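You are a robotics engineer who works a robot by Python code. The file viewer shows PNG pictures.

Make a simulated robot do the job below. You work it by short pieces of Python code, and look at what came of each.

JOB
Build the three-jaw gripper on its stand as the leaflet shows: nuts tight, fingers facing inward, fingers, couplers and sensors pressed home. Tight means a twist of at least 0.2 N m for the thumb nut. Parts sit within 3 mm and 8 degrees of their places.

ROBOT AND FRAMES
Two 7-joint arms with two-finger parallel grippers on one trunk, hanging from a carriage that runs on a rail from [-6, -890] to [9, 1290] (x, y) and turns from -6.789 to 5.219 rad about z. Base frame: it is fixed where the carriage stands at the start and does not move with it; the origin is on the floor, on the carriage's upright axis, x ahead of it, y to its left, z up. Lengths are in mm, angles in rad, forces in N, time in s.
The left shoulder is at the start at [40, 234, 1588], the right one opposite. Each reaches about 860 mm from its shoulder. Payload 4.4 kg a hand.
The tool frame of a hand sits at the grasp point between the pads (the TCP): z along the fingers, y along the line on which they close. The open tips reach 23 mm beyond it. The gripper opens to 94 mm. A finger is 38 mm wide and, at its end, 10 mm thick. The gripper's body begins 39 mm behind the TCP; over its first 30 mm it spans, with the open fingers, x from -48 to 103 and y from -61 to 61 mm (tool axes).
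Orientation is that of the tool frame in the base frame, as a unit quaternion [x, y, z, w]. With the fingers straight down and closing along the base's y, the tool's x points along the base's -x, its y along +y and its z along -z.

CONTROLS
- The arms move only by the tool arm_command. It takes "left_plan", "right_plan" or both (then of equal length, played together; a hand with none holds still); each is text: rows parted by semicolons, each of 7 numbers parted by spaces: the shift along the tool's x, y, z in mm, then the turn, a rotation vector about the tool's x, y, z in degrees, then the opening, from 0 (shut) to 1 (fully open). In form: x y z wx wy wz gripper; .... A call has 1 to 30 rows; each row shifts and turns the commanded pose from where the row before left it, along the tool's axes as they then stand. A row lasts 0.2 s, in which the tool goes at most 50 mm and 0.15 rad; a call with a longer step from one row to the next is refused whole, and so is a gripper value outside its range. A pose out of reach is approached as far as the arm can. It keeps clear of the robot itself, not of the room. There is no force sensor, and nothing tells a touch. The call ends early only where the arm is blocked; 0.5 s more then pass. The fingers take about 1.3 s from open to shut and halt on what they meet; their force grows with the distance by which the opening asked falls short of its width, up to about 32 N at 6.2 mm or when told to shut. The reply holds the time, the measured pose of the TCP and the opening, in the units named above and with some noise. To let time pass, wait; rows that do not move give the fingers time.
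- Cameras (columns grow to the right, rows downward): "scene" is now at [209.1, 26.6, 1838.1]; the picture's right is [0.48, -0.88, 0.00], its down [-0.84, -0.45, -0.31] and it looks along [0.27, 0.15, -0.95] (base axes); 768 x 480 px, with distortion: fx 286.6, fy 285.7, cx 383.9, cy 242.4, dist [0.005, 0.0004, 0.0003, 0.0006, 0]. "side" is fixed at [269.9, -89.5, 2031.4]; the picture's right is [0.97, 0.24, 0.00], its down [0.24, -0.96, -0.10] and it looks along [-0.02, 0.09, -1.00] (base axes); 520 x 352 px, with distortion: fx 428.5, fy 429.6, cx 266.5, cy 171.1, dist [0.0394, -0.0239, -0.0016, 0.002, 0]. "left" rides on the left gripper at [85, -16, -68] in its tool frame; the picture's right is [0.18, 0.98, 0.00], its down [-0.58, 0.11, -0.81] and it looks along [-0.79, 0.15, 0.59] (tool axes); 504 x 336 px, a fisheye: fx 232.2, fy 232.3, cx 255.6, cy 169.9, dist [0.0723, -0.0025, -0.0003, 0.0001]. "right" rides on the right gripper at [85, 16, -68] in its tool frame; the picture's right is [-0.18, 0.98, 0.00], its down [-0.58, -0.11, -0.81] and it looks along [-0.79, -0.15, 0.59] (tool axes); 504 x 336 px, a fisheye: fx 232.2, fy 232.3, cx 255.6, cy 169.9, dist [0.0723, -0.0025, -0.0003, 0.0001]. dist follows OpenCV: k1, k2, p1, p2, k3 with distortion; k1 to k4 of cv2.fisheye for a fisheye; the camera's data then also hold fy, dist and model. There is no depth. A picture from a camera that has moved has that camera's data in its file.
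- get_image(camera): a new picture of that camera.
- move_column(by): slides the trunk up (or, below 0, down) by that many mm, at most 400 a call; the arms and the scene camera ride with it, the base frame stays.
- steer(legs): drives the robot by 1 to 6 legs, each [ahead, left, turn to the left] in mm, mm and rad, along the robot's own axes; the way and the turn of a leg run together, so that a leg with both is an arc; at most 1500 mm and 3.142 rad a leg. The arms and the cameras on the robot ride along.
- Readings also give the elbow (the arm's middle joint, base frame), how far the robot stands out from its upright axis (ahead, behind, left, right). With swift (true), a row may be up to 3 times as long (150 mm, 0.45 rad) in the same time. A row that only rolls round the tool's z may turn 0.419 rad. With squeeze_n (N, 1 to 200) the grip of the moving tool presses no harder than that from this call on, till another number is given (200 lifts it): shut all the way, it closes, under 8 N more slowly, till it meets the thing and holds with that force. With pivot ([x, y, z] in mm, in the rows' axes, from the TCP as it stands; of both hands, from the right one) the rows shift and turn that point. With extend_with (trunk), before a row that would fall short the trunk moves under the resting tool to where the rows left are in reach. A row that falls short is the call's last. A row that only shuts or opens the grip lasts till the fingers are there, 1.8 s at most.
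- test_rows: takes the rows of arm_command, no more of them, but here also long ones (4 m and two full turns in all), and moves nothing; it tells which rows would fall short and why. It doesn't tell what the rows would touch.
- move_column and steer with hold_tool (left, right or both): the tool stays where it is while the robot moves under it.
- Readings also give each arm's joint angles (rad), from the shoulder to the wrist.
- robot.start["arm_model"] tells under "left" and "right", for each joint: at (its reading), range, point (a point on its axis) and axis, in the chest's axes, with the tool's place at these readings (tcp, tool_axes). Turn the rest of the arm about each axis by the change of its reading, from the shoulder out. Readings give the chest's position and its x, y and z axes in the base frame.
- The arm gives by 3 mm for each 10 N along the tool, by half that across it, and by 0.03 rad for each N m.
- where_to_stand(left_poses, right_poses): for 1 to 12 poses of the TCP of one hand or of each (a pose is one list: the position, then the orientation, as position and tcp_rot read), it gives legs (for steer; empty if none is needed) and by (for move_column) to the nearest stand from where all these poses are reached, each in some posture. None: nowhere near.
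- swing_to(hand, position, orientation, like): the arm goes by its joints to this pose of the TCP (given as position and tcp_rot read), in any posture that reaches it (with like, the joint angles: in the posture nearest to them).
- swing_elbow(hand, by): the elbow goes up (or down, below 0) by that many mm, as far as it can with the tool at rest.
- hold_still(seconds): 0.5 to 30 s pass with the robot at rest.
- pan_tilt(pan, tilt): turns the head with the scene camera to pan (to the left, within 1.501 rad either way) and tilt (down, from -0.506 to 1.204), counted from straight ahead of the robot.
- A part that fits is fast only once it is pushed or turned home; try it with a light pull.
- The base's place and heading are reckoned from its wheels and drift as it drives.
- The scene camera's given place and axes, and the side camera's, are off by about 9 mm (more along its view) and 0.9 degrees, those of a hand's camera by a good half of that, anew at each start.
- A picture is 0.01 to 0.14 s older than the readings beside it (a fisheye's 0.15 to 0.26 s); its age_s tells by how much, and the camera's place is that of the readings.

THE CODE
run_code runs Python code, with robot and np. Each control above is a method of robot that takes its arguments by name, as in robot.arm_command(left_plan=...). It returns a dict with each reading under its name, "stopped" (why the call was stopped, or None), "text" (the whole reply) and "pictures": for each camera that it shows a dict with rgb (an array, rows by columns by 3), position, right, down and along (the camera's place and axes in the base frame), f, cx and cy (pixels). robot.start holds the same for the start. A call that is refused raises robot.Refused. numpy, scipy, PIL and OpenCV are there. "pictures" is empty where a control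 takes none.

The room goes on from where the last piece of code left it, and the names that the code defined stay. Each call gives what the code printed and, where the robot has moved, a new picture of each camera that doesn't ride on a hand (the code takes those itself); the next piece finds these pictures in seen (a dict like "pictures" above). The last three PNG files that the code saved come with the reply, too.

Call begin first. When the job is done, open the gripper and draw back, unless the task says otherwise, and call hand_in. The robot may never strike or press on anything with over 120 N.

Request:
begin()

```text
The code runs in /workdir/runs/start0.
time: 0.0
left_position: [418.9, 323.7, 1193.4]
left_tcp_rot: [0.0, 1.0, 0.0, 0.0]
left_finger_gap: 93.9
left_joint angles: [0.569, 0.997, -0.976, 1.925, 1.011, -1.463, 0.801]
left_elbow: [174.4, 534.7, 1409.6]
right_position: [581.7, -88.4, 1287.2]
right_tcp_rot: [0.0, 1.0, 0.0, 0.001]
right_finger_gap: 94.2
right_joint angles: [1.307, 0.387, -1.548, 1.389, -1.798, 1.452, -2.128]
right_elbow: [386.5, -347.3, 1493.2]
trunk travel left (down, up): [-725.0, 45.0]
robot x, y, heading: [-1.6, -2.0, 0.002]
stands out: [636.0, 94.0, 616.0, 417.0]
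chest position: [-0.8, -0.4, 1589.0]
chest axes: [[1.0, 0.0, 0.0], [0.0, 1.0, 0.0], [0.0, 0.0, 1.0]]
head pan, tilt: [0.496, 1.253]
at 0 s; pictures: scene, side
```

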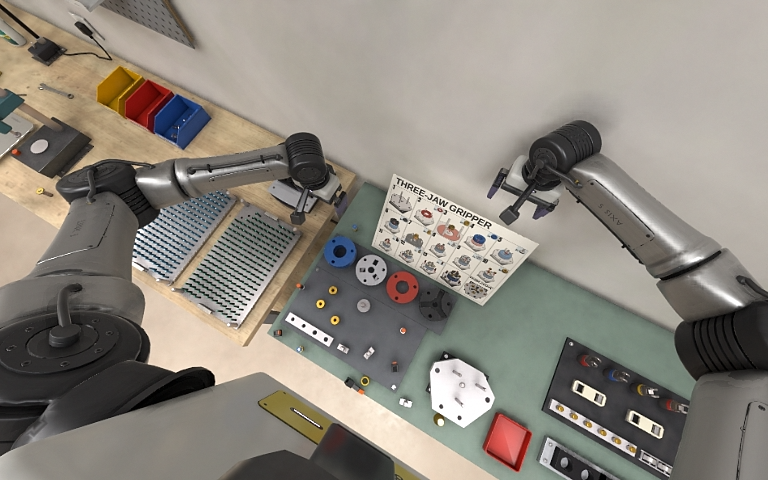

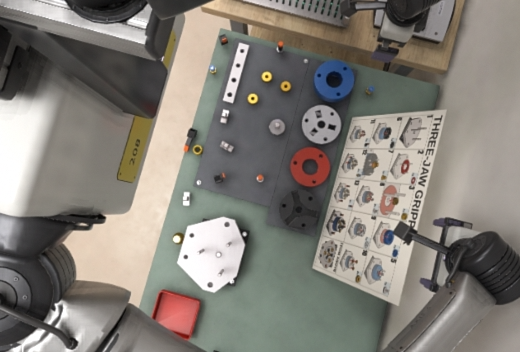

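```python
from PIL import Image
import cv2, os
print(os.getcwd())
print(robot.start.keys())
print(robot.start['arm_model'])
def save(p,name,scale=2,crop=None):
    a=p['rgb'] if isinstance(p,dict) else p
    if crop is not None:
        a=a[crop[1]:crop[3],crop[0]:crop[2]]
    a=cv2.resize(a,None,fx=scale,fy=scale,interpolation=cv2.INTER_CUBIC)
    Image.fromarray(a).save(name)
r=robot.get_image(camera='right'); print(r['text'])
pr=r['pictures']['right']
print({k:v for k,v in pr.items() if k!='rgb'})
l=robot.get_image(camera='left'); pl=l['pictures']['left']
save(pr,'r.png');save(pl,'l.png')
save(robot.start['pictures']['scene'],'s.png',4,(250,160,560,480))
```

```text
/workdir/runs/start0
dict_keys(['stopped', 'text', 'time', 'left_position', 'left_tcp_rot', 'left_finger_gap', 'left_joint angles', 'left_elbow', 'right_position', 'right_tcp_rot', 'right_finger_gap', 'right_joint angles', 'right_elbow', 'trunk travel left (down, up)', 'robot x, y, heading', 'stands out', 'chest position', 'chest axes', 'head pan, tilt', 'pictures', 'arm_model'])
{'left': {'at': [0.56845, 0.99623, -0.97651, 1.92492, 1.01055, -1.46224, 0.80058], 'range': [[-1.15192, 2.96706], [-0.40143, 2.56563], [-2.56563, 2.56563], [0.03491, 2.51327], [-2.86234, 2.86234], [-2.00713, 2.00713], [-3.00197, 3.00197]], 'point': [[40.0, 161.4, 0.0], [40.0, 234.4, 0.0], [72.9, 328.7, -51.4], [176.0, 534.6, -180.4], [265.9, 480.1, -208.2], [419.2, 322.2, -232.1], [419.2, 322.2, -287.1]], 'axis': [[0.0, -1.0, 0.0], [0.8427, 0.0, 0.5383], [-0.2926, -0.8394, 0.458], [-0.4452, -0.3043, -0.8421], [-0.6924, 0.7134, 0.1082], [-0.7176, -0.6965, 0.0], [-0.0001, 0.0001, 1.0]], 'slides': [False, False, False, False, False, False, False], 'tcp': [419.2, 322.2, -394.1], 'tool_axes': [[-1.0, -0.0003, -0.0001], [-0.0003, 1.0,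 -0.0001], [0.0001, -0.0001, -1.0]]}, 'right': {'at': [1.3076, 0.38746, -1.54741, 1.39015, -1.79751, 1.45246, -2.12843], 'range': [[-1.15192, 2.96706], [-0.40143, 2.56563], [-2.56563, 2.56563], [0.03491, 2.51327], [-2.86234, 2.86234], [-2.00713, 2.00713], [-3.00197, 3.00197]], 'point': [[40.0, -161.4, 0.0], [40.0, -234.3, 0.0], [140.4, -276.8, -27.0], [386.4, -346.9, -92.6], [466.5, -276.0, -111.8], [582.8, -89.5, -137.9], [582.8, -89.5, -192.9]], 'axis': [[0.0, -1.0, 0.0], [-0.2602, 0.0, -0.9656], [0.894, -0.3779, -0.2409], [0.2516, -0.0216, 0.9676], [0.5254, 0.8426, -0.1178], [-0.8485, 0.5291, 0.0001], [0.0, 0.0002, -1.0]], 'slides': [False, False, False, False, False, False, False], 'tcp': [582.8, -89.4, -299.9], 'tool_axes': [[-1.0, 0.0, 0.0], [0.0, 1.0, 0.0002], [0.0, 0.0002, -1.0]]}}
taken
{'position': array([ 496. ,  -73.5, 1358.6]), 'right': array([ 0.186 ,  0.9826, -0.0012]), 'down': array([ 0.5814, -0.1091,  0.8063]), 'along': array([ 0.792 , -0.1506, -0.5915]), 'f': 232.2, 'cx': 255.6, 'cy': 169.9, 'fy': 232.3, 'dist': array([ 0.0723, -0.0025, -0.0003,  0.0001]), 'model': 'fisheye', 'age_s': 0.238}
at 0 s; pictures: r.png, l.png, s.png
```

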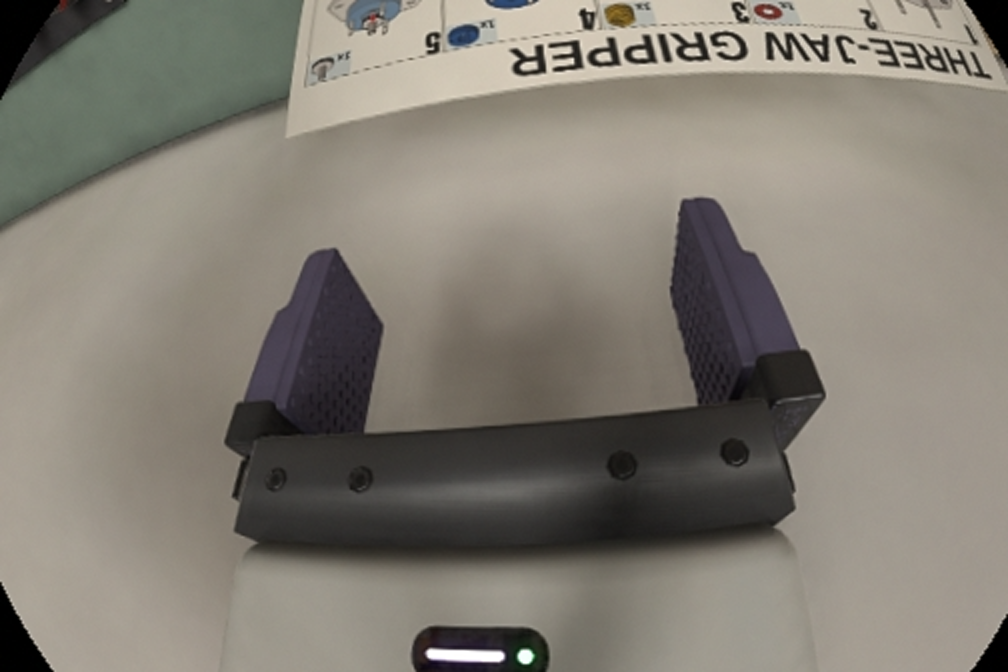

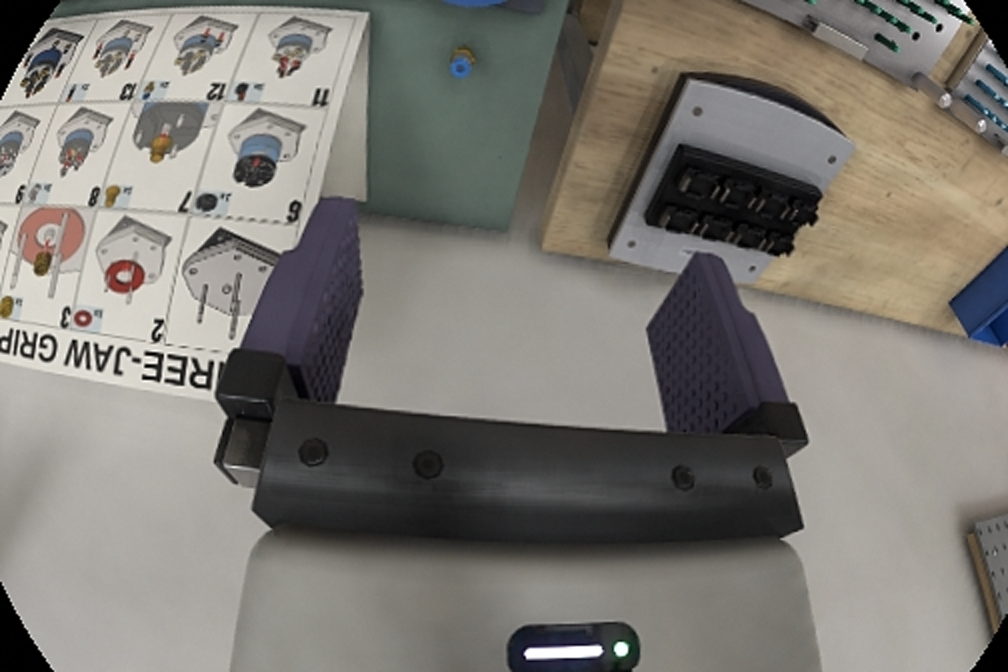

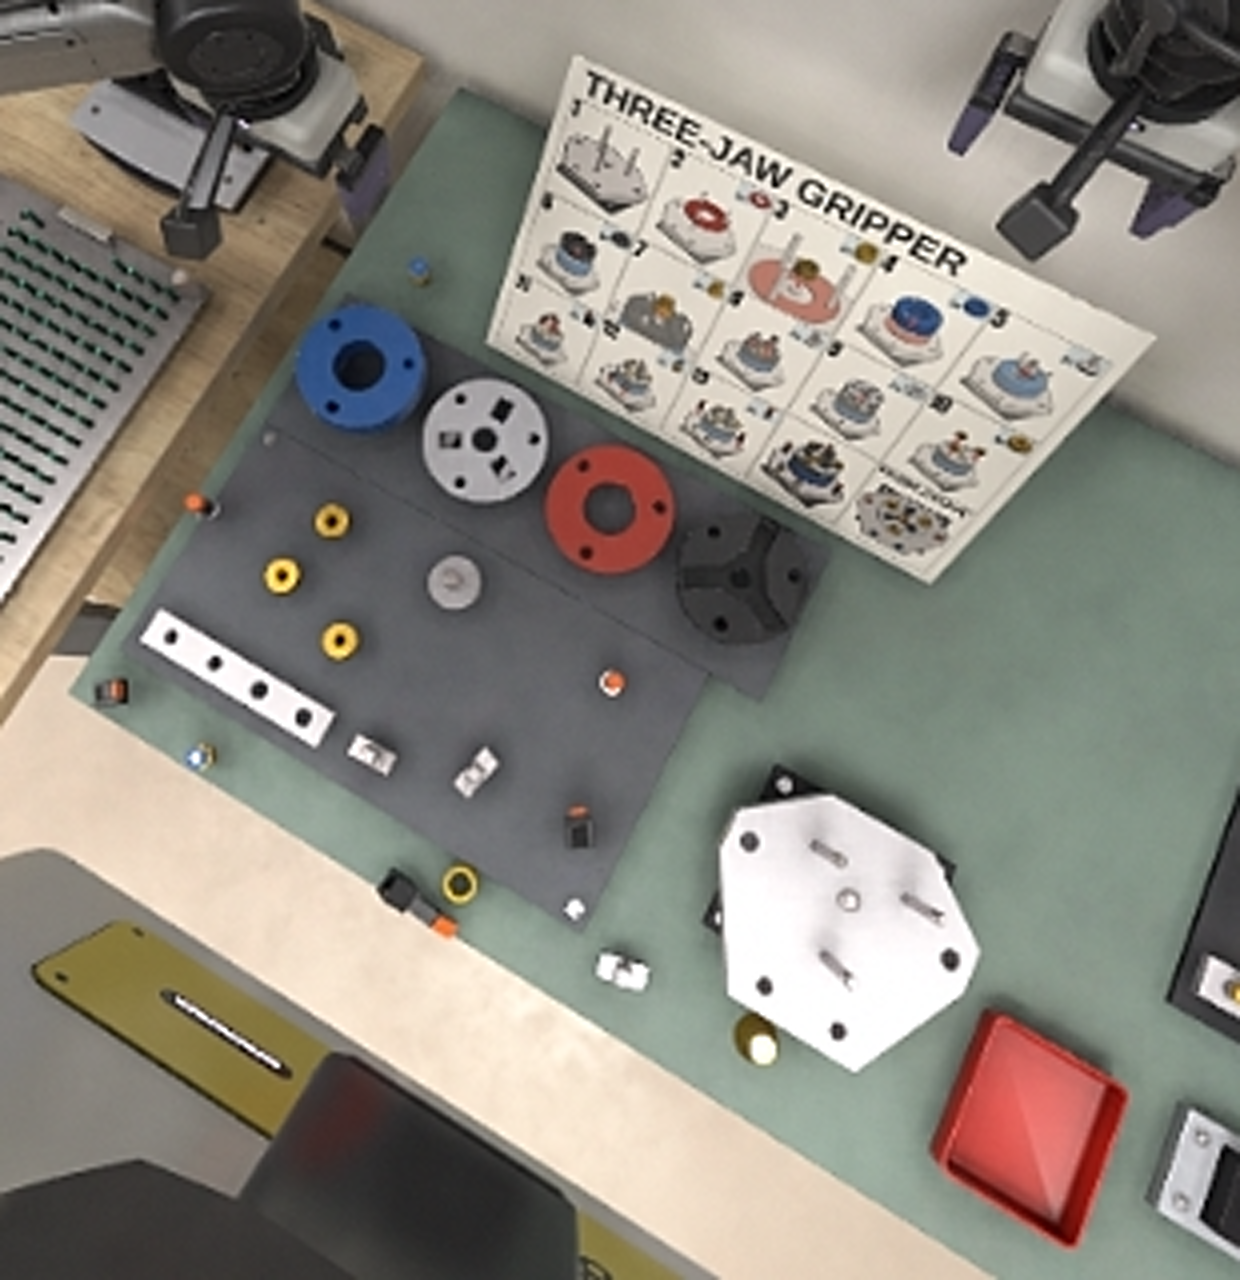

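```python
import time
lib = r'''
import numpy as np, cv2
from PIL import Image, ImageDraw
from scipy.spatial.transform import Rotation as Rot
from scipy.optimize import least_squares
np.set_printoptions(precision=2,suppress=True,linewidth=160)
def save(p,name,scale=2,crop=None,flip=False):
    a=p['rgb'] if isinstance(p,dict) else p
    if crop is not None:
        a=a[crop[1]:crop[3],crop[0]:crop[2]]
    a=cv2.resize(a,None,fx=scale,fy=scale,interpolation=cv2.INTER_CUBIC)
    if flip: a=a[::-1,::-1]
    Image.fromarray(np.ascontiguousarray(a)).save(name)
def camR(p):
    M=np.array([p['right'],p['down'],p['along']],float).T
    u,s,vt=np.linalg.svd(M); return u@vt
def Kof(p): return np.array([[p['f'],0,p['cx']],[0,p.get('fy',p['f']),p['cy']],[0,0,1.]])
def proj(p,X):
    X=np.asarray(X,float); sh=X.shape[:-1]
    Y=(X.reshape(-1,3)-np.array(p['position']))@camR(p)
    d=np.array(p['dist'],float)
    if p.get('model')=='fisheye':
        r=np.hypot(Y[:,0],Y[:,1])+1e-12; th=np.arctan2(r,Y[:,2])
        td=th*(1+d[0]*th**2+d[1]*th**4+d[2]*th**6+d[3]*th**8)
        x=Y[:,0]/r*td; y=Y[:,1]/r*td
    else:
        a=Y[:,0]/Y[:,2]; b=Y[:,1]/Y[:,2]; r2=a*a+b*b
        k=1+d[0]*r2+d[1]*r2**2+d[4]*r2**3
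        x=a*k+2*d[2]*a*b+d[3]*(r2+2*a*a); y=b*k+d[2]*(r2+2*b*b)+2*d[3]*a*b
    return np.stack([x*p['f']+p['cx'],y*p.get('fy',p['f'])+p['cy']],-1).reshape(sh+(2,))
def ray(p,uv):
    uv=np.asarray(uv,float); sh=uv.shape[:-1]; uv=uv.reshape(-1,2)
    d=np.array(p['dist'],float)
    if p.get('model')=='fisheye':
        x=(uv[:,0]-p['cx'])/p['f']; y=(uv[:,1]-p['cy'])/p['fy']; td=np.hypot(x,y)+1e-12; th=td.copy()
        for i in range(10):
            th=th-(th*(1+d[0]*th**2+d[1]*th**4+d[2]*th**6+d[3]*th**8)-td)/(1+3*d[0]*th**2+5*d[1]*th**4+7*d[2]*th**6+9*d[3]*th**8)
        v=np.stack([x/td*np.sin(th),y/td*np.sin(th),np.cos(th)],-1)
    else:
        n=cv2.undistortPoints(uv.reshape(-1,1,2),Kof(p),d).reshape(-1,2)
        v=np.c_[n,np.ones(len(n))]; v/=np.linalg.norm(v,axis=1)[:,None]
    return (v@camR(p).T).reshape(sh+(3,))
def onz(p,uv,z):
    v=ray(p,uv); o=np.array(p['position'],float)
    return o+v*((z-o[2])/v[...,2])[...,None]
def tri(obs):
    A=np.zeros((3,3));b=np.zeros(3);L=[]
    for p,uv in obs:
        v=ray(p,uv);o=np.array(p['position'],float);M=np.eye(3)-np.outer(v,v);A+=M;b+=M@o;L.append((M,o))
    X=np.linalg.solve(A,b)
    return X,np.array([np.linalg.norm(M@(X-o)) for M,o in L])
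def warp(p,X):
    uv=proj(p,X).astype(np.float32)
    return cv2.remap(p['rgb'],uv[...,0],uv[...,1],cv2.INTER_CUBIC)
def ortho(p,c,half,z,s=4,name=None,grid=10):
    # top view: up=+x, left=+y
    hx,hy=(half,half) if np.isscalar(half) else half
    xs=c[0]+hx-(np.arange(int(2*hx*s))+.5)/s; ys=c[1]+hy-(np.arange(int(2*hy*s))+.5)/s
    X=np.stack(list(np.meshgrid(xs,ys,indexing='ij'))+[np.full((len(xs),len(ys)),z)],-1)
    a=warp(p,X)
    if grid:
        for x in np.arange(np.ceil((c[0]-hx)/grid)*grid,c[0]+hx,grid):
            r=int((c[0]+hx-x)*s); cv2.line(a,(0,r),(8,r),(255,255,0),1); cv2.putText(a,'%d'%x,(9,r+4),0,0.38,(255,255,0),1)
            for y in np.arange(np.ceil((c[1]-hy)/grid)*grid,c[1]+hy,grid):
                q=int((c[1]+hy-y)*s); cv2.circle(a,(q,r),1,(0,255,255),-1)
        for y in np.arange(np.ceil((c[1]-hy)/grid)*grid,c[1]+hy,grid):
            q=int((c[1]+hy-y)*s); cv2.line(a,(q,0),(q,8),(255,255,0),1); cv2.putText(a,'%d'%y,(q-12,20),0,0.38,(255,255,0),1)
    if name: Image.fromarray(a).save(name)
    return a
def vcam(p,X,fov=30,n=800,up=(0,0,1),name=None,m=None):
    # virtual pinhole looking at X
    o=np.array(p['position'],float); z=np.array(X,float)-o; z/=np.linalg.norm(z)
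    x=np.cross(z,up); x/=np.linalg.norm(x); y=np.cross(z,x)
    m=m or n
    f=n/2/np.tan(np.radians(fov/2))
    u,v=np.meshgrid(np.arange(n)-(n-1)/2,np.arange(m)-(m-1)/2)
    P=o+100*(z+u[...,None]/f*x+v[...,None]/f*y)
    q=dict(rgb=warp(p,P),position=o,right=x,down=y,along=z,f=f,fy=f,cx=(n-1)/2,cy=(m-1)/2,dist=np.zeros(5),model='pin')
    if name: Image.fromarray(q['rgb']).save(name)
    return q
'''
open('lib.py','w').write(lib); exec(lib)
S=robot.start['pictures']
print({k:v for k,v in S['side'].items() if k!='rgb'})
print({k:v for k,v in S['scene'].items() if k!='rgb'})
def sc(u,v): return (250+(u+.5)/4-.5,160+(v+.5)/4-.5)
print(tri([(S['scene'],sc(420,268)),(S['side'],(370,90)),(pl,(230.5,33))]))
print(tri([(S['scene'],sc(1155,337)),(S['side'],(399,304)),(pr,(143.5,68))]))
print(tri([(S['scene'],sc(487,342)),(S['side'],(353,118)),(pl,(184,6))]))
print(tri([(S['scene'],sc(461,90)),(pl,(254,114))]))
print(tri([(S['scene'],sc(848,900)),(S['side'],(218,254))]))
```

```text
{'position': array([ 269.9,  -89.5, 2031.4]), 'right': array([0.97, 0.24, 0.  ]), 'down': array([ 0.24, -0.96, -0.1 ]), 'along': array([-0.02,  0.09, -1.  ]), 'f': 428.5, 'cx': 266.5, 'cy': 171.1, 'fy': 429.6, 'dist': array([ 0.04, -0.02, -0.  ,  0.  ,  0.  ]), 'model': 'radial', 'age_s': 0.11}
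{'position': array([ 209.1,   26.6, 1838.1]), 'right': array([ 0.48, -0.88,  0.  ]), 'down': array([-0.84, -0.45, -0.31]), 'along': array([ 0.27,  0.15, -0.95]), 'f': 286.6, 'cx': 383.9, 'cy': 242.4, 'fy': 285.7, 'dist': array([0.01, 0.  , 0.  , 0.  , 0.  ]), 'model': 'radial', 'age_s': 0.118}
(array([466.2 , 289.9 , 923.11]), array([10.82, 10.95,  4.95]))
(array([ 569.39, -196.04, 1174.18]), array([7.26, 7.61, 4.81]))
(array([444.58, 213.92, 887.74]), array([10.79, 10.62,  3.4 ]))
(array([681.22, 367.55, 843.13]), array([0.49, 0.49]))
(array([ 193.35, -202.18, 1045.22]), array([8.32, 8.32]))
at 0 s; pictures: none, as the robot has not moved
```

```python
print(r.keys())
for i in range(4):
    h=robot.hold_still(seconds=0.5)
    print(h['time'],h['left_position'],h['left_tcp_rot'],h['right_position'],h['right_tcp_rot'],h['robot x, y, heading'],h['chest position'],h['chest axes'])
for i in range(3):
    p=robot.get_image(camera='left')['pictures']['left']; print(repr(p['position']),list(p['right']),list(p['along']))
print(list(S['side']['right']),list(S['side']['dist']))
```

```text
dict_keys(['stopped', 'text', 'taken', 'pictures'])
0.5 [419.0, 323.7, 1193.5] [0.0, 1.0, 0.0, 0.0] [581.7, -88.4, 1287.1] [0.0, 1.0, 0.0, 0.001] [-1.6, -2.0, 0.002] [-0.8, -0.4, 1589.0] [[1.0, 0.0, 0.0], [0.0, 1.0, 0.0], [0.0, 0.0, 1.0]]
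1.0 [418.9, 323.6, 1193.4] [0.0, 1.0, 0.0, 0.0] [581.7, -88.4, 1287.2] [0.0, 1.0, 0.0, 0.001] [-1.6, -2.0, 0.002] [-0.8, -0.4, 1589.0] [[1.0, 0.0, 0.0], [0.0, 1.0, 0.0], [0.0, 0.0, 1.0]]
1.5 [418.9, 323.7, 1193.4] [0.0, 1.0, 0.0, 0.0] [581.7, -88.4, 1287.2] [0.0, 1.0, 0.0, 0.001] [-1.6, -2.0, 0.002] [-0.8, -0.4, 1589.0] [[1.0, 0.0, 0.0], [0.0, 1.0, 0.0], [0.0, 0.0, 1.0]]
2.0 [418.9, 323.7, 1193.4] [0.0, 1.0, 0.0, 0.0] [581.7, -88.4, 1287.2] [0.0, 1.0, 0.0, 0.001] [-1.6, -2.0, 0.002] [-0.8, -0.4, 1589.0] [[1.0, 0.0, 0.0], [0.0, 1.0, 0.0], [0.0, 0.0, 1.0]]
array([ 335.4,  306.7, 1261.9]) [np.float64(-0.185), np.float64(0.9827), np.float64(-0.0003)] [np.float64(0.7925), np.float64(0.1491), np.float64(-0.5913)]
array([ 335.4,  306.7, 1261.9]) [np.float64(-0.185), np.float64(0.9827), np.float64(-0.0003)] [np.float64(0.7925), np.float64(0.1491), np.float64(-0.5913)]
array([ 335.4,  306.7, 1261.9]) [np.float64(-0.185), np.float64(0.9827), np.float64(-0.0003)] [np.float64(0.7925), np.float64(0.1491), np.float64(-0.5913)]
[np.float64(0.9695), np.float64(0.2449), np.float64(0.0)] [np.float64(0.0394), np.float64(-0.0239), np.float64(-0.0016), np.float64(0.002), np.float64(0.0)]
at 2 s; pictures: scene, side
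```

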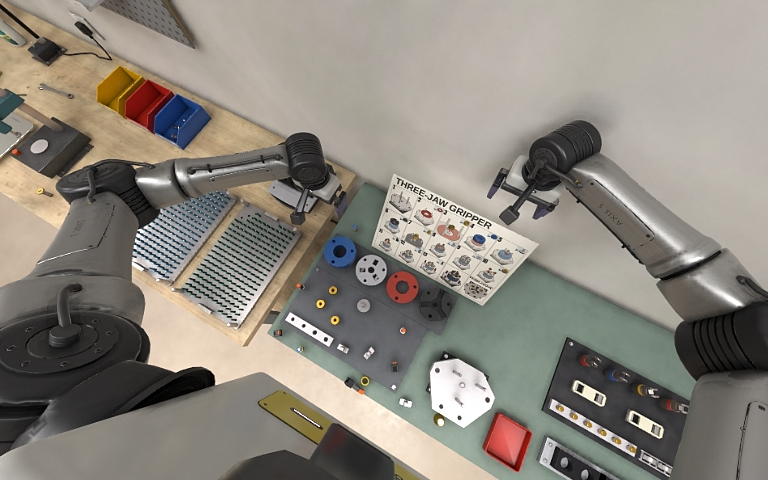

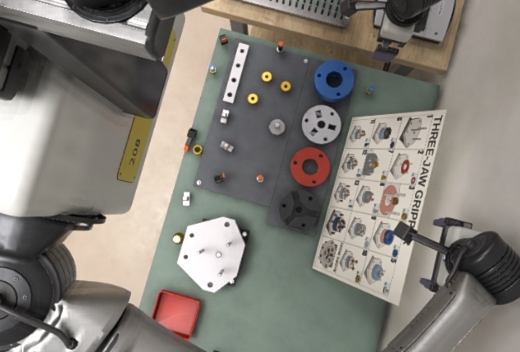

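```python
lib2=r'''
ST={}
CMD={}
GR={'left':1.0,'right':1.0}
PICS=[]
def upd(r):
    for k,v in r.items():
        if k not in('pictures',): ST[k]=v
    return r
def meas(h): return np.array(ST[h+'_position'],float),Rot.from_quat(ST[h+'_tcp_rot'])
def sync(h): CMD[h]=meas(h)
DOWN=Rot.from_quat([0,1,0,0])
def RD(yaw=0,pitch=0,roll=0):
    # fingers down, turned by yaw about base z; pitch>0 leans fingers toward -tool x (ahead); roll about tool x
    return Rot.from_euler('z',yaw,degrees=True)*DOWN*Rot.from_euler('y',-pitch,degrees=True)*Rot.from_euler('x',roll,degrees=True)
def rows_for(p0,R0,wps,g,step=30,astep=7.5):
    rows=[]
    for p1,R1 in wps:
        p1=np.array(p1,float); w=(R0.inv()*R1).as_rotvec(); ang=np.degrees(np.linalg.norm(w))
        a_s=astep
        if ang>1e-6 and np.hypot(w[0],w[1])<1e-7: a_s=max(astep,min(astep*2.5,22))
        n=max(1,int(np.ceil(max(np.linalg.norm(p1-p0)/step,ang/a_s)-1e-9)))
        R=R0
        for i in range(n):
            d=R.inv().apply((p1-p0)/n); ww=np.degrees(w/n)
            rows.append(list(d)+list(ww)+[g]); R=R*Rot.from_rotvec(w/n)
        p0,R0=p1,R1
    return rows
def txt(rows): return '; '.join(' '.join('%.4f'%v for v in r) for r in rows)
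def send(h,rows,**kw):
    for i in range(0,len(rows),30):
        r=upd(robot.arm_command(**{h+'_plan':txt(rows[i:i+30])},**kw))
        if r['stopped']:
            print('STOPPED',r['stopped']); return r
    return r
def path(h,wps,g=None,step=30,astep=7.5,**kw):
    if g is not None: GR[h]=g
    p0,R0=CMD[h]
    r=send(h,rows_for(p0,R0,wps,GR[h],step,astep),**kw)
    if r['stopped']: sync(h); raise RuntimeError('stopped '+str(r['stopped'])+' '+r['text'])
    CMD[h]=(np.array(wps[-1][0],float),wps[-1][1])
    return r
def go(h,p,R=None,g=None,step=30,astep=7.5,**kw):
    return path(h,[(p,R if R is not None else CMD[h][1])],g,step,astep,**kw)
def test(h,wps):
    p0,R0=CMD[h]
    return robot.test_rows(**{h+'_plan':txt(rows_for(p0,R0,wps,GR[h],2000,170))})['text']
def rep(h):
    p,R=meas(h); print(h,'pos',p,'err',p-CMD[h][0],'rot err',np.degrees((R*CMD[h][1].inv()).as_rotvec()),'gap',ST[h+'_finger_gap'],'q',ST[h+'_joint angles'],'chest z',ST['chest position'][2])
def snap(h,wait=0.5):
    if wait: upd(robot.hold_still(seconds=wait))
    p=robot.get_image(camera=h)['pictures'][h]
    p['hand']=h; p['id']=len(PICS)
    if h in('left','right'):
        p['tcp'],p['R']=meas(h); p['gap']=ST[h+'_finger_gap']; p['q']=ST[h+'_joint angles']
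    PICS.append(p); return p
'''
open('lib2.py','w').write(lib2); exec(lib2)
upd(h); sync('left'); sync('right')
print(tri([(S['scene'],(259,403)),(S['side'],(151,117))]))
print(test('left',[((300,200,1200),RD())]))
r=go('left',(300,200,1200),RD()); print(r['text']); print(r['pictures'].keys()); rep('left')
a=snap('left'); rep('left')
for i in range(3):
    send('left',[[0,0,0,0,0,0,1]]); rep('left')
go('left',(300,60,1200),RD()); b=snap('left'); rep('left')
save(a,'a.png',flip=True);save(b,'b.png',flip=True)
```

```text
(array([ 486.1 , -180.17, 2658.39]), array([15.37, 15.37]))
every row is in reach
time: 3.7
left_position: [302.8, 199.9, 1201.6]
left_tcp_rot: [0.0, 1.0, 0.001, 0.001]
left_finger_gap: 93.9
left_joint angles: [0.45, 0.855, -1.084, 2.3, 0.782, -1.67, 1.222]
left_elbow: [167.2, 498.3, 1356.5]
right_position: [581.8, -88.3, 1287.2]
right_tcp_rot: [0.0, 1.0, 0.0, 0.001]
right_finger_gap: 94.2
right_joint angles: [1.307, 0.387, -1.548, 1.389, -1.798, 1.452, -2.128]
right_elbow: [386.5, -347.3, 1493.2]
left joints allow a turn about the tool's z of: [4.887, -2.269]
trunk travel left (down, up): [-725.0, 45.0]
robot x, y, heading: [-1.6, -2.0, 0.002]
stands out: [636.0, 94.0, 576.0, 417.0]
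chest position: [-0.7, -0.3, 1589.0]
chest axes: [[1.0, 0.0, 0.0001], [0.0, 1.0, 0.0001], [-0.0001, -0.0001, 1.0]]
head pan, tilt: [0.496, 1.253]
dict_keys([])
left pos [ 302.8  199.9 1201.6] err [ 2.8 -0.1  1.6] rot err [ 0.11 -0.11  0.  ] gap 93.9 q [0.45, 0.855, -1.084, 2.3, 0.782, -1.67, 1.222] chest z 1589.0
left pos [ 302.8  200.  1201.6] err [2.8 0.  1.6] rot err [0. 0. 0.] gap 93.9 q [0.45, 0.855, -1.082, 2.3, 0.785, -1.669, 1.222] chest z 1589.0
left pos [ 302.8  200.1 1201.6] err [2.8 0.1 1.6] rot err [0. 0. 0.] gap 93.9 q [0.45, 0.857, -1.082, 2.3, 0.785, -1.669, 1.22] chest z 1589.0
left pos [ 302.8  200.1 1201.5] err [2.8 0.1 1.5] rot err [0. 0. 0.] gap 93.9 q [0.45, 0.857, -1.082, 2.3, 0.785, -1.669, 1.22] chest z 1589.0
left pos [ 302.8  200.1 1201.5] err [2.8 0.1 1.5] rot err [0. 0. 0.] gap 93.9 q [0.45, 0.857, -1.082, 2.3, 0.785, -1.669, 1.22] chest z 1589.0
left pos [ 300.4   59.4 1201. ] err [ 0.4 -0.6  1. ] rot err [0. 0. 0.] gap 93.9 q [0.572, 0.461, -1.26, 2.164, 0.71, -1.838, 1.435] chest z 1588.9
at 7 s; pictures: scene, side, a.png, b.png
```

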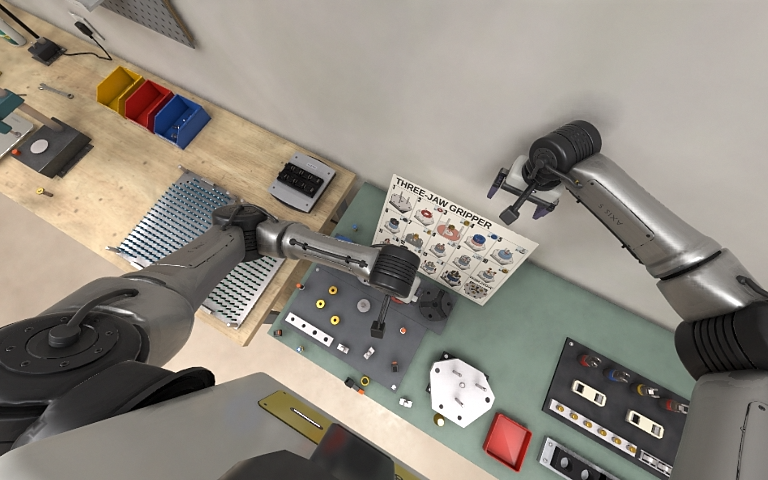

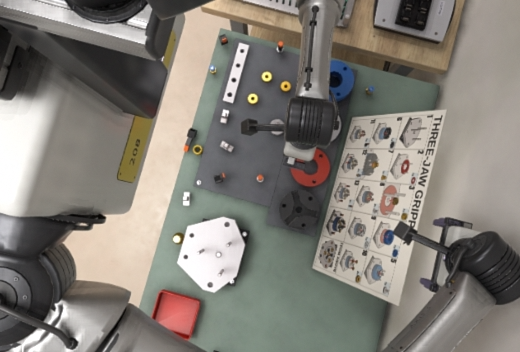

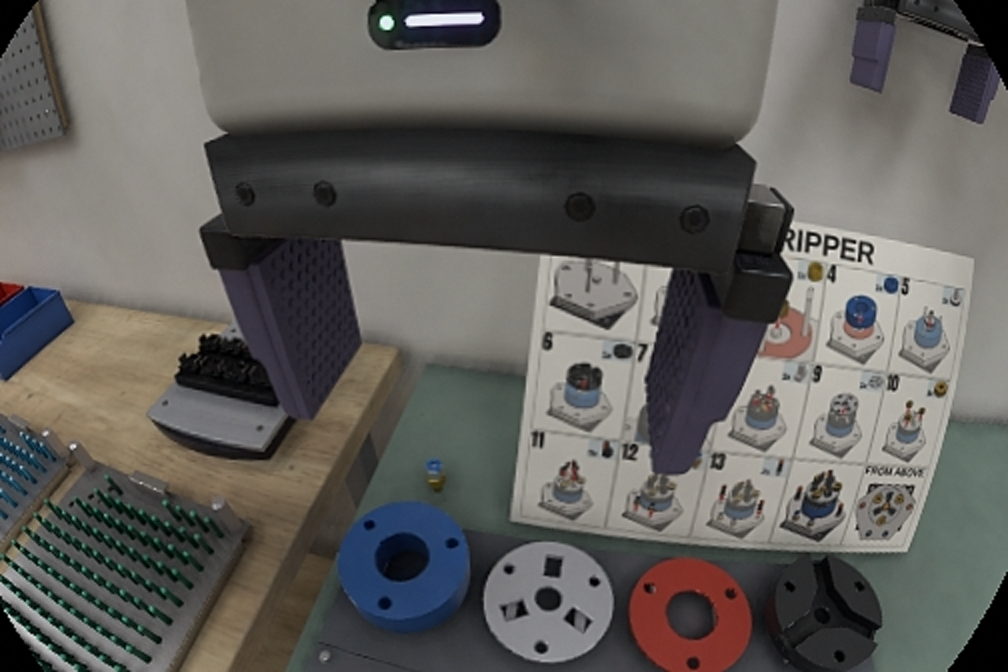

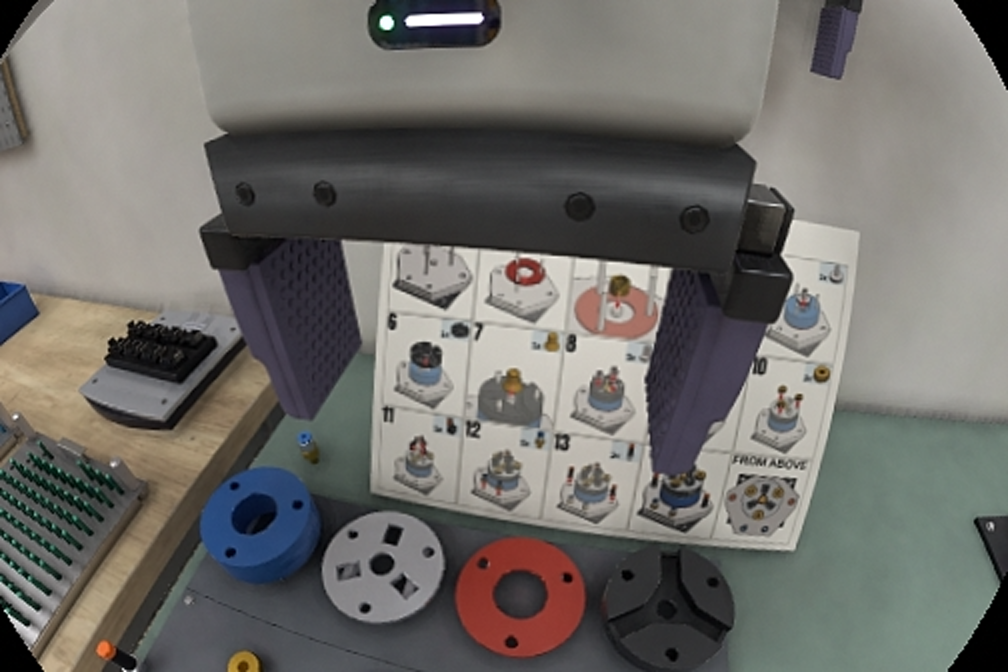

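```python
def fl(u,v,s=2): return ((504*s-1-u+.5)/s-.5,(336*s-1-v+.5)/s-.5)
BL=tri([(a,fl(510,520)),(b,fl(370,493)),(pl,(184,6))]);BR=tri([(a,fl(907,551)),(b,fl(794,549))]);TR=tri([(a,fl(974,258)),(b,fl(859,232)),(pr,(143.5,68))])
print(BL,BR,TR)
print(tri([(a,fl(325,656)),(b,fl(190,599))]))
print(tri([(a,fl(434,467)),(b,fl(305,439)),(pl,(230.5,33))]))
print(tri([(a,fl(428,365)),(pl,(254,114))]))
for uv in [(395,175),(538,245),(372,245),(483,305)]:
    print(onz(S['scene'],uv,880),onz(S['scene'],uv,1100))
```

```text
(array([448.88, 214.31, 877.61]), array([0.77, 0.17, 0.6 ])) (array([ 439.23, -205.36,  883.64]), array([0.5, 0.5])) (array([ 584.87, -207.96, 1143.91]), array([1.72, 1.15, 2.77]))
(array([287.37, 335.58, 879.59]), array([1.03, 1.03]))
(array([474.36, 293.25, 909.19]), array([0.78, 0.99, 1.4 ]))
(array([668.97, 363.99, 861.31]), array([2.36, 2.36]))
[744.91 268.67 880.  ] [ 621.88  213.09 1100.  ]
[ 734.54 -302.22  880.  ] [ 613.89 -226.72 1100.  ]
[457.7  208.71 880.  ] [ 400.62  166.89 1100.  ]
[ 450.22 -212.19  880.  ] [ 394.85 -157.36 1100.  ]
at 7 s; pictures: none, as the robot has not moved
```

```python
go('right',(400,-380,1330),RD()); rep('right')
go('left',(330,100,1280),RD())
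r=upd(robot.move_column(by=-100)); print(r['text'])
sync('left');sync('right')
CMD['left']=(CMD['left'][0],RD());CMD['right']=(CMD['right'][0],RD())
L0=np.array([448.9,214.3,878.]);ex=np.array([439.2-448.9,-419.7,0]);ex/=np.linalg.norm(ex)
ey=np.array([585-439.2,-208+205.4,1144-879.]);ey-=ex*(ex@ey);ey/=np.linalg.norm(ey);nn=np.cross(ex,ey);print(nn)
CAMT={'left':np.array([85,-16,-68.]),'right':np.array([85,16,-68.])}
def leafpose(u,v,dist=160,pitch=40,h='left'):
    X=L0+u*ex+v*ey; cam=X+nn*dist; R=RD(0,pitch)
    return cam-R.apply(CAMT[h]),R
def leafclear(p,R):
    pts=np.array([[x,y,z] for x,z,yy in[(-19,23,60),(19,23,60),(-48,-39,61),(-48,-200,61),(103,-39,61)] for y in(-yy,yy)])
    return ((p+R.apply(pts)-L0)@nn).min()
for v in (220,135,50): 
    pp=leafpose(50,v); print(pp[0],leafclear(*pp))
print(test('left',[leafpose(u,220) for u in (50,130,210,290,370)]+[leafpose(u,50) for u in (370,50)]))
```

```text
right pos [ 402.4 -380.5 1329.7] err [ 2.4 -0.5 -0.3] rot err [ 0.11 -0.23  0.  ] gap 94.2 q [1.257, 1.323, -1.51, 2.108, -1.763, 1.401, -2.344] chest z 1588.9
time: 12.8
left_position: [329.5, 99.0, 1181.7]
left_tcp_rot: [0.0, 1.0, 0.0, 0.0]
left_finger_gap: 93.9
left_joint angles: [0.901, 0.599, -1.353, 2.279, 1.033, -1.775, 1.564]
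left_elbow: [299.1, 419.4, 1292.2]
right_position: [402.6, -381.6, 1229.8]
right_tcp_rot: [0.0, 1.0, 0.0, 0.001]
right_finger_gap: 94.2
right_joint angles: [1.274, 1.321, -1.532, 2.107, -1.763, 1.395, -2.34]
right_elbow: [156.3, -590.2, 1457.4]
trunk travel left (down, up): [-625.0, 145.0]
robot x, y, heading: [-1.6, -2.0, 0.002]
stands out: [456.0, 94.0, 491.0, 661.0]
chest position: [0.8, 0.5, 1491.3]
chest axes: [[1.0, 0.0, 0.0], [0.0, 1.0, 0.0], [0.0, 0.0, 1.0]]
head pan, tilt: [0.496, 1.253]
[-0.88  0.02  0.48]
[ 522.46  181.1  1150.43] 36.716473314097655
[ 481.49  182.05 1075.96] 36.716473314097776
[ 440.53  183.   1001.49] 36.71647331409771
every row is in reach
at 13 s; pictures: scene, side
```

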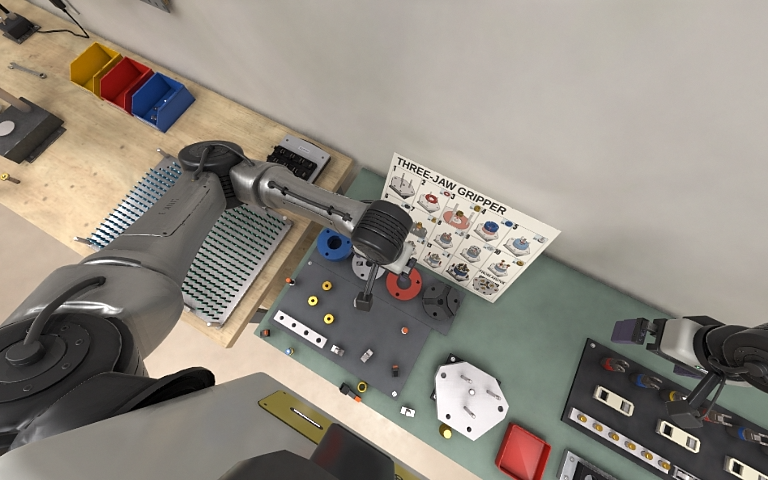

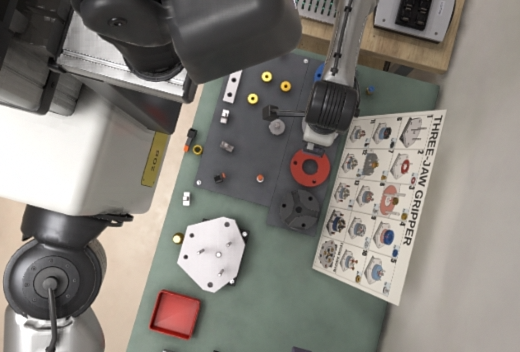

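```python
LP={}
def leafwarp(p,u0,u1,v0,v1,s=6):
    u,v=np.meshgrid(np.arange(u0,u1,1/s),np.arange(v1,v0,-1/s))
    return warp(p,L0+u[...,None]*ex+v[...,None]*ey)
us=(48,129,210,291,372)
for i,u in enumerate(us):
    go('left',*leafpose(u,215,155)); LP[(0,i)]=snap('left')
rep('left')
save(LP[(0,0)],'a.png',flip=True)
Image.fromarray(np.hstack([leafwarp(LP[(0,i)],us[i]-45,us[i]+45,165,270) for i in range(3)])).save('b.png')
Image.fromarray(np.hstack([leafwarp(LP[(0,i)],us[i]-45,us[i]+45,165,270) for i in range(3,5)])).save('c.png')
```

```text
left pos [ 516.8 -140.5 1143.5] err [-0.19  0.36 -0.14] rot err [0.   0.01 0.  ] gap 93.9 q [0.939, -0.065, -1.449, 1.421, 0.232, -1.515, 1.433] chest z 1487.4
at 22 s; pictures: scene, side, a.png, b.png, c.png
```

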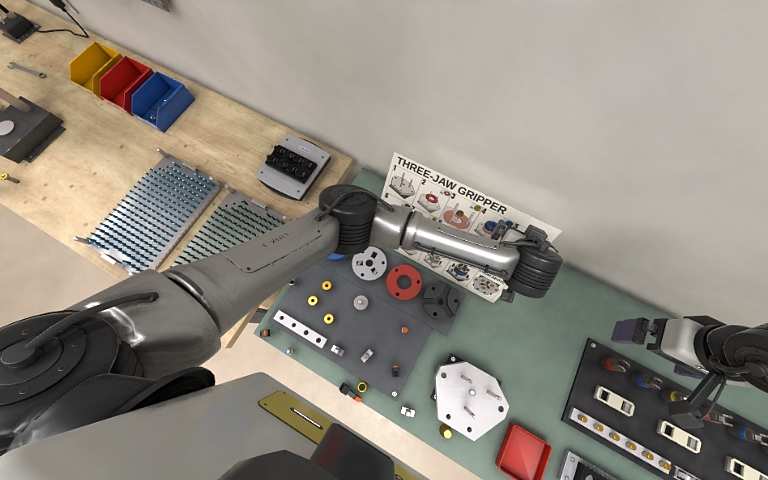

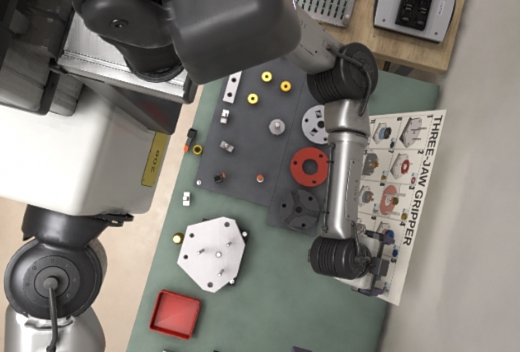

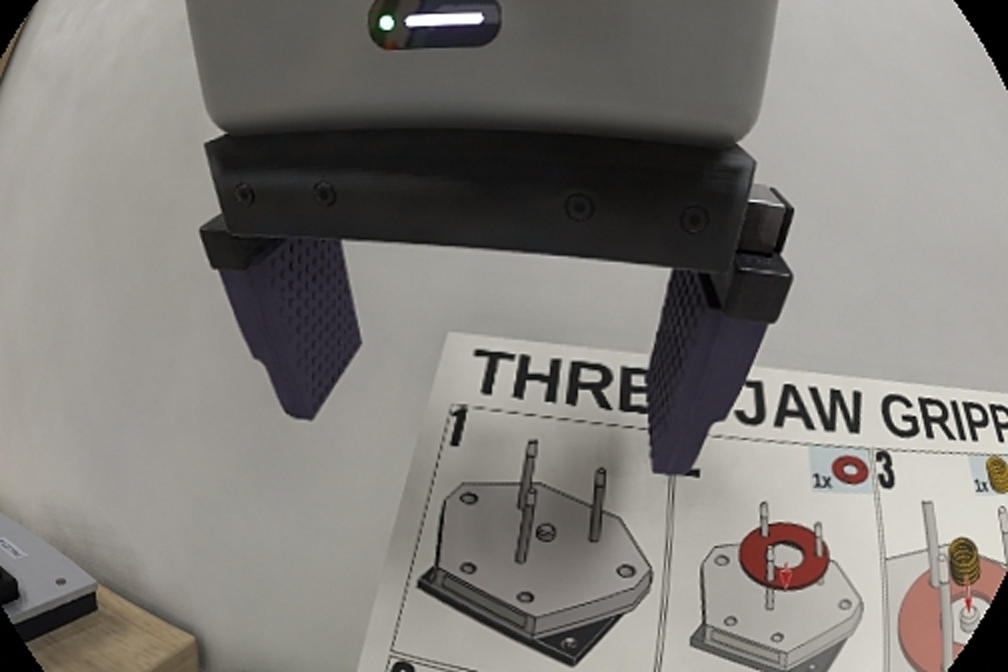

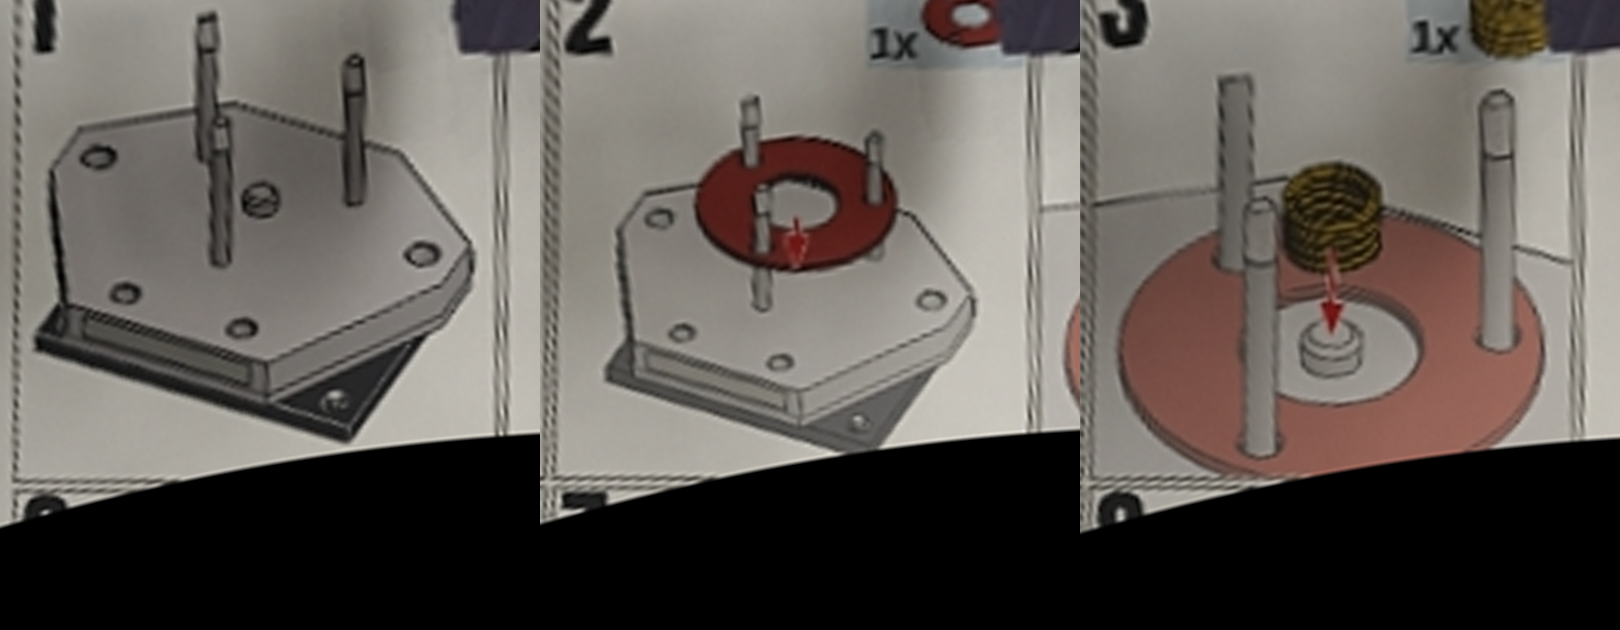

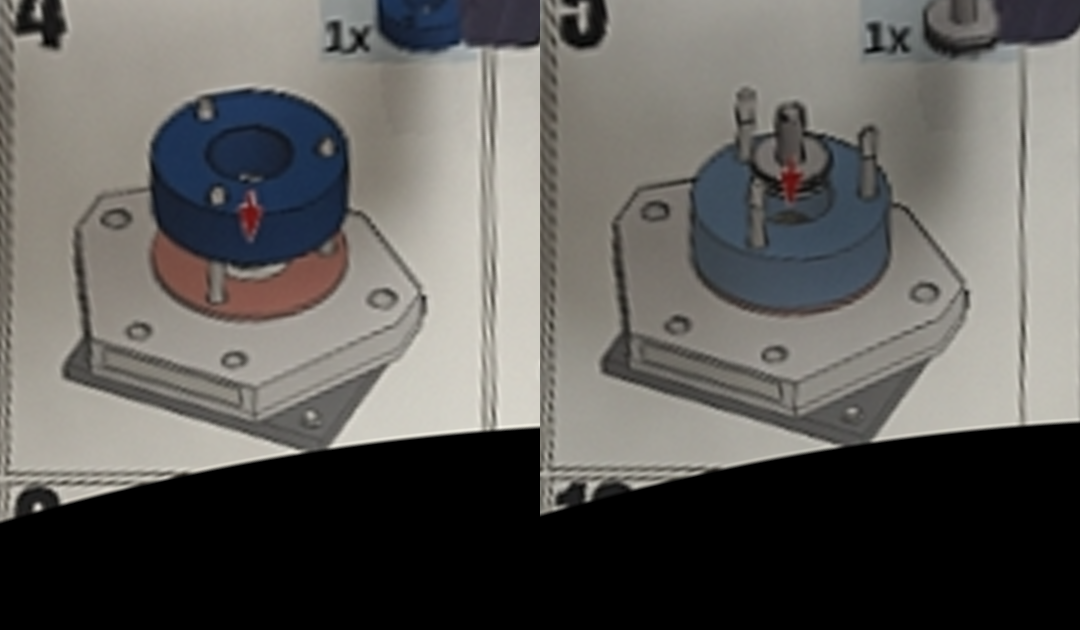

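```python
print(leafclear(*leafpose(50,140,152,36)))
for i,u in list(enumerate(us))[::-1]:
    go('left',*leafpose(u+5,140,152,36)); LP[(1,i)]=snap('left')
rep('left')
Image.fromarray(np.hstack([leafwarp(LP[(1,i)],us[i]-45,us[i]+45,100,198,8) for i in range(2)])).save('a.png')
Image.fromarray(np.hstack([leafwarp(LP[(1,i)],us[i]-45,us[i]+45,100,198,8) for i in range(2,4)])).save('b.png')
Image.fromarray(np.hstack([leafwarp(LP[(1,i)],us[i]-45,us[i]+45,100,198,8) for i in range(4,5)])).save('c.png')
```

```text
24.54303010749787
left pos [ 490.4  180.  1067.4] err [-0.35  1.17 -1.48] rot err [ 0.11 -0.    0.04] gap 93.9 q [0.82, 0.738, -1.487, 1.892, 0.271, -1.182, 1.4] chest z 1487.6
at 29 s; pictures: scene, side, a.png, b.png, c.png
```

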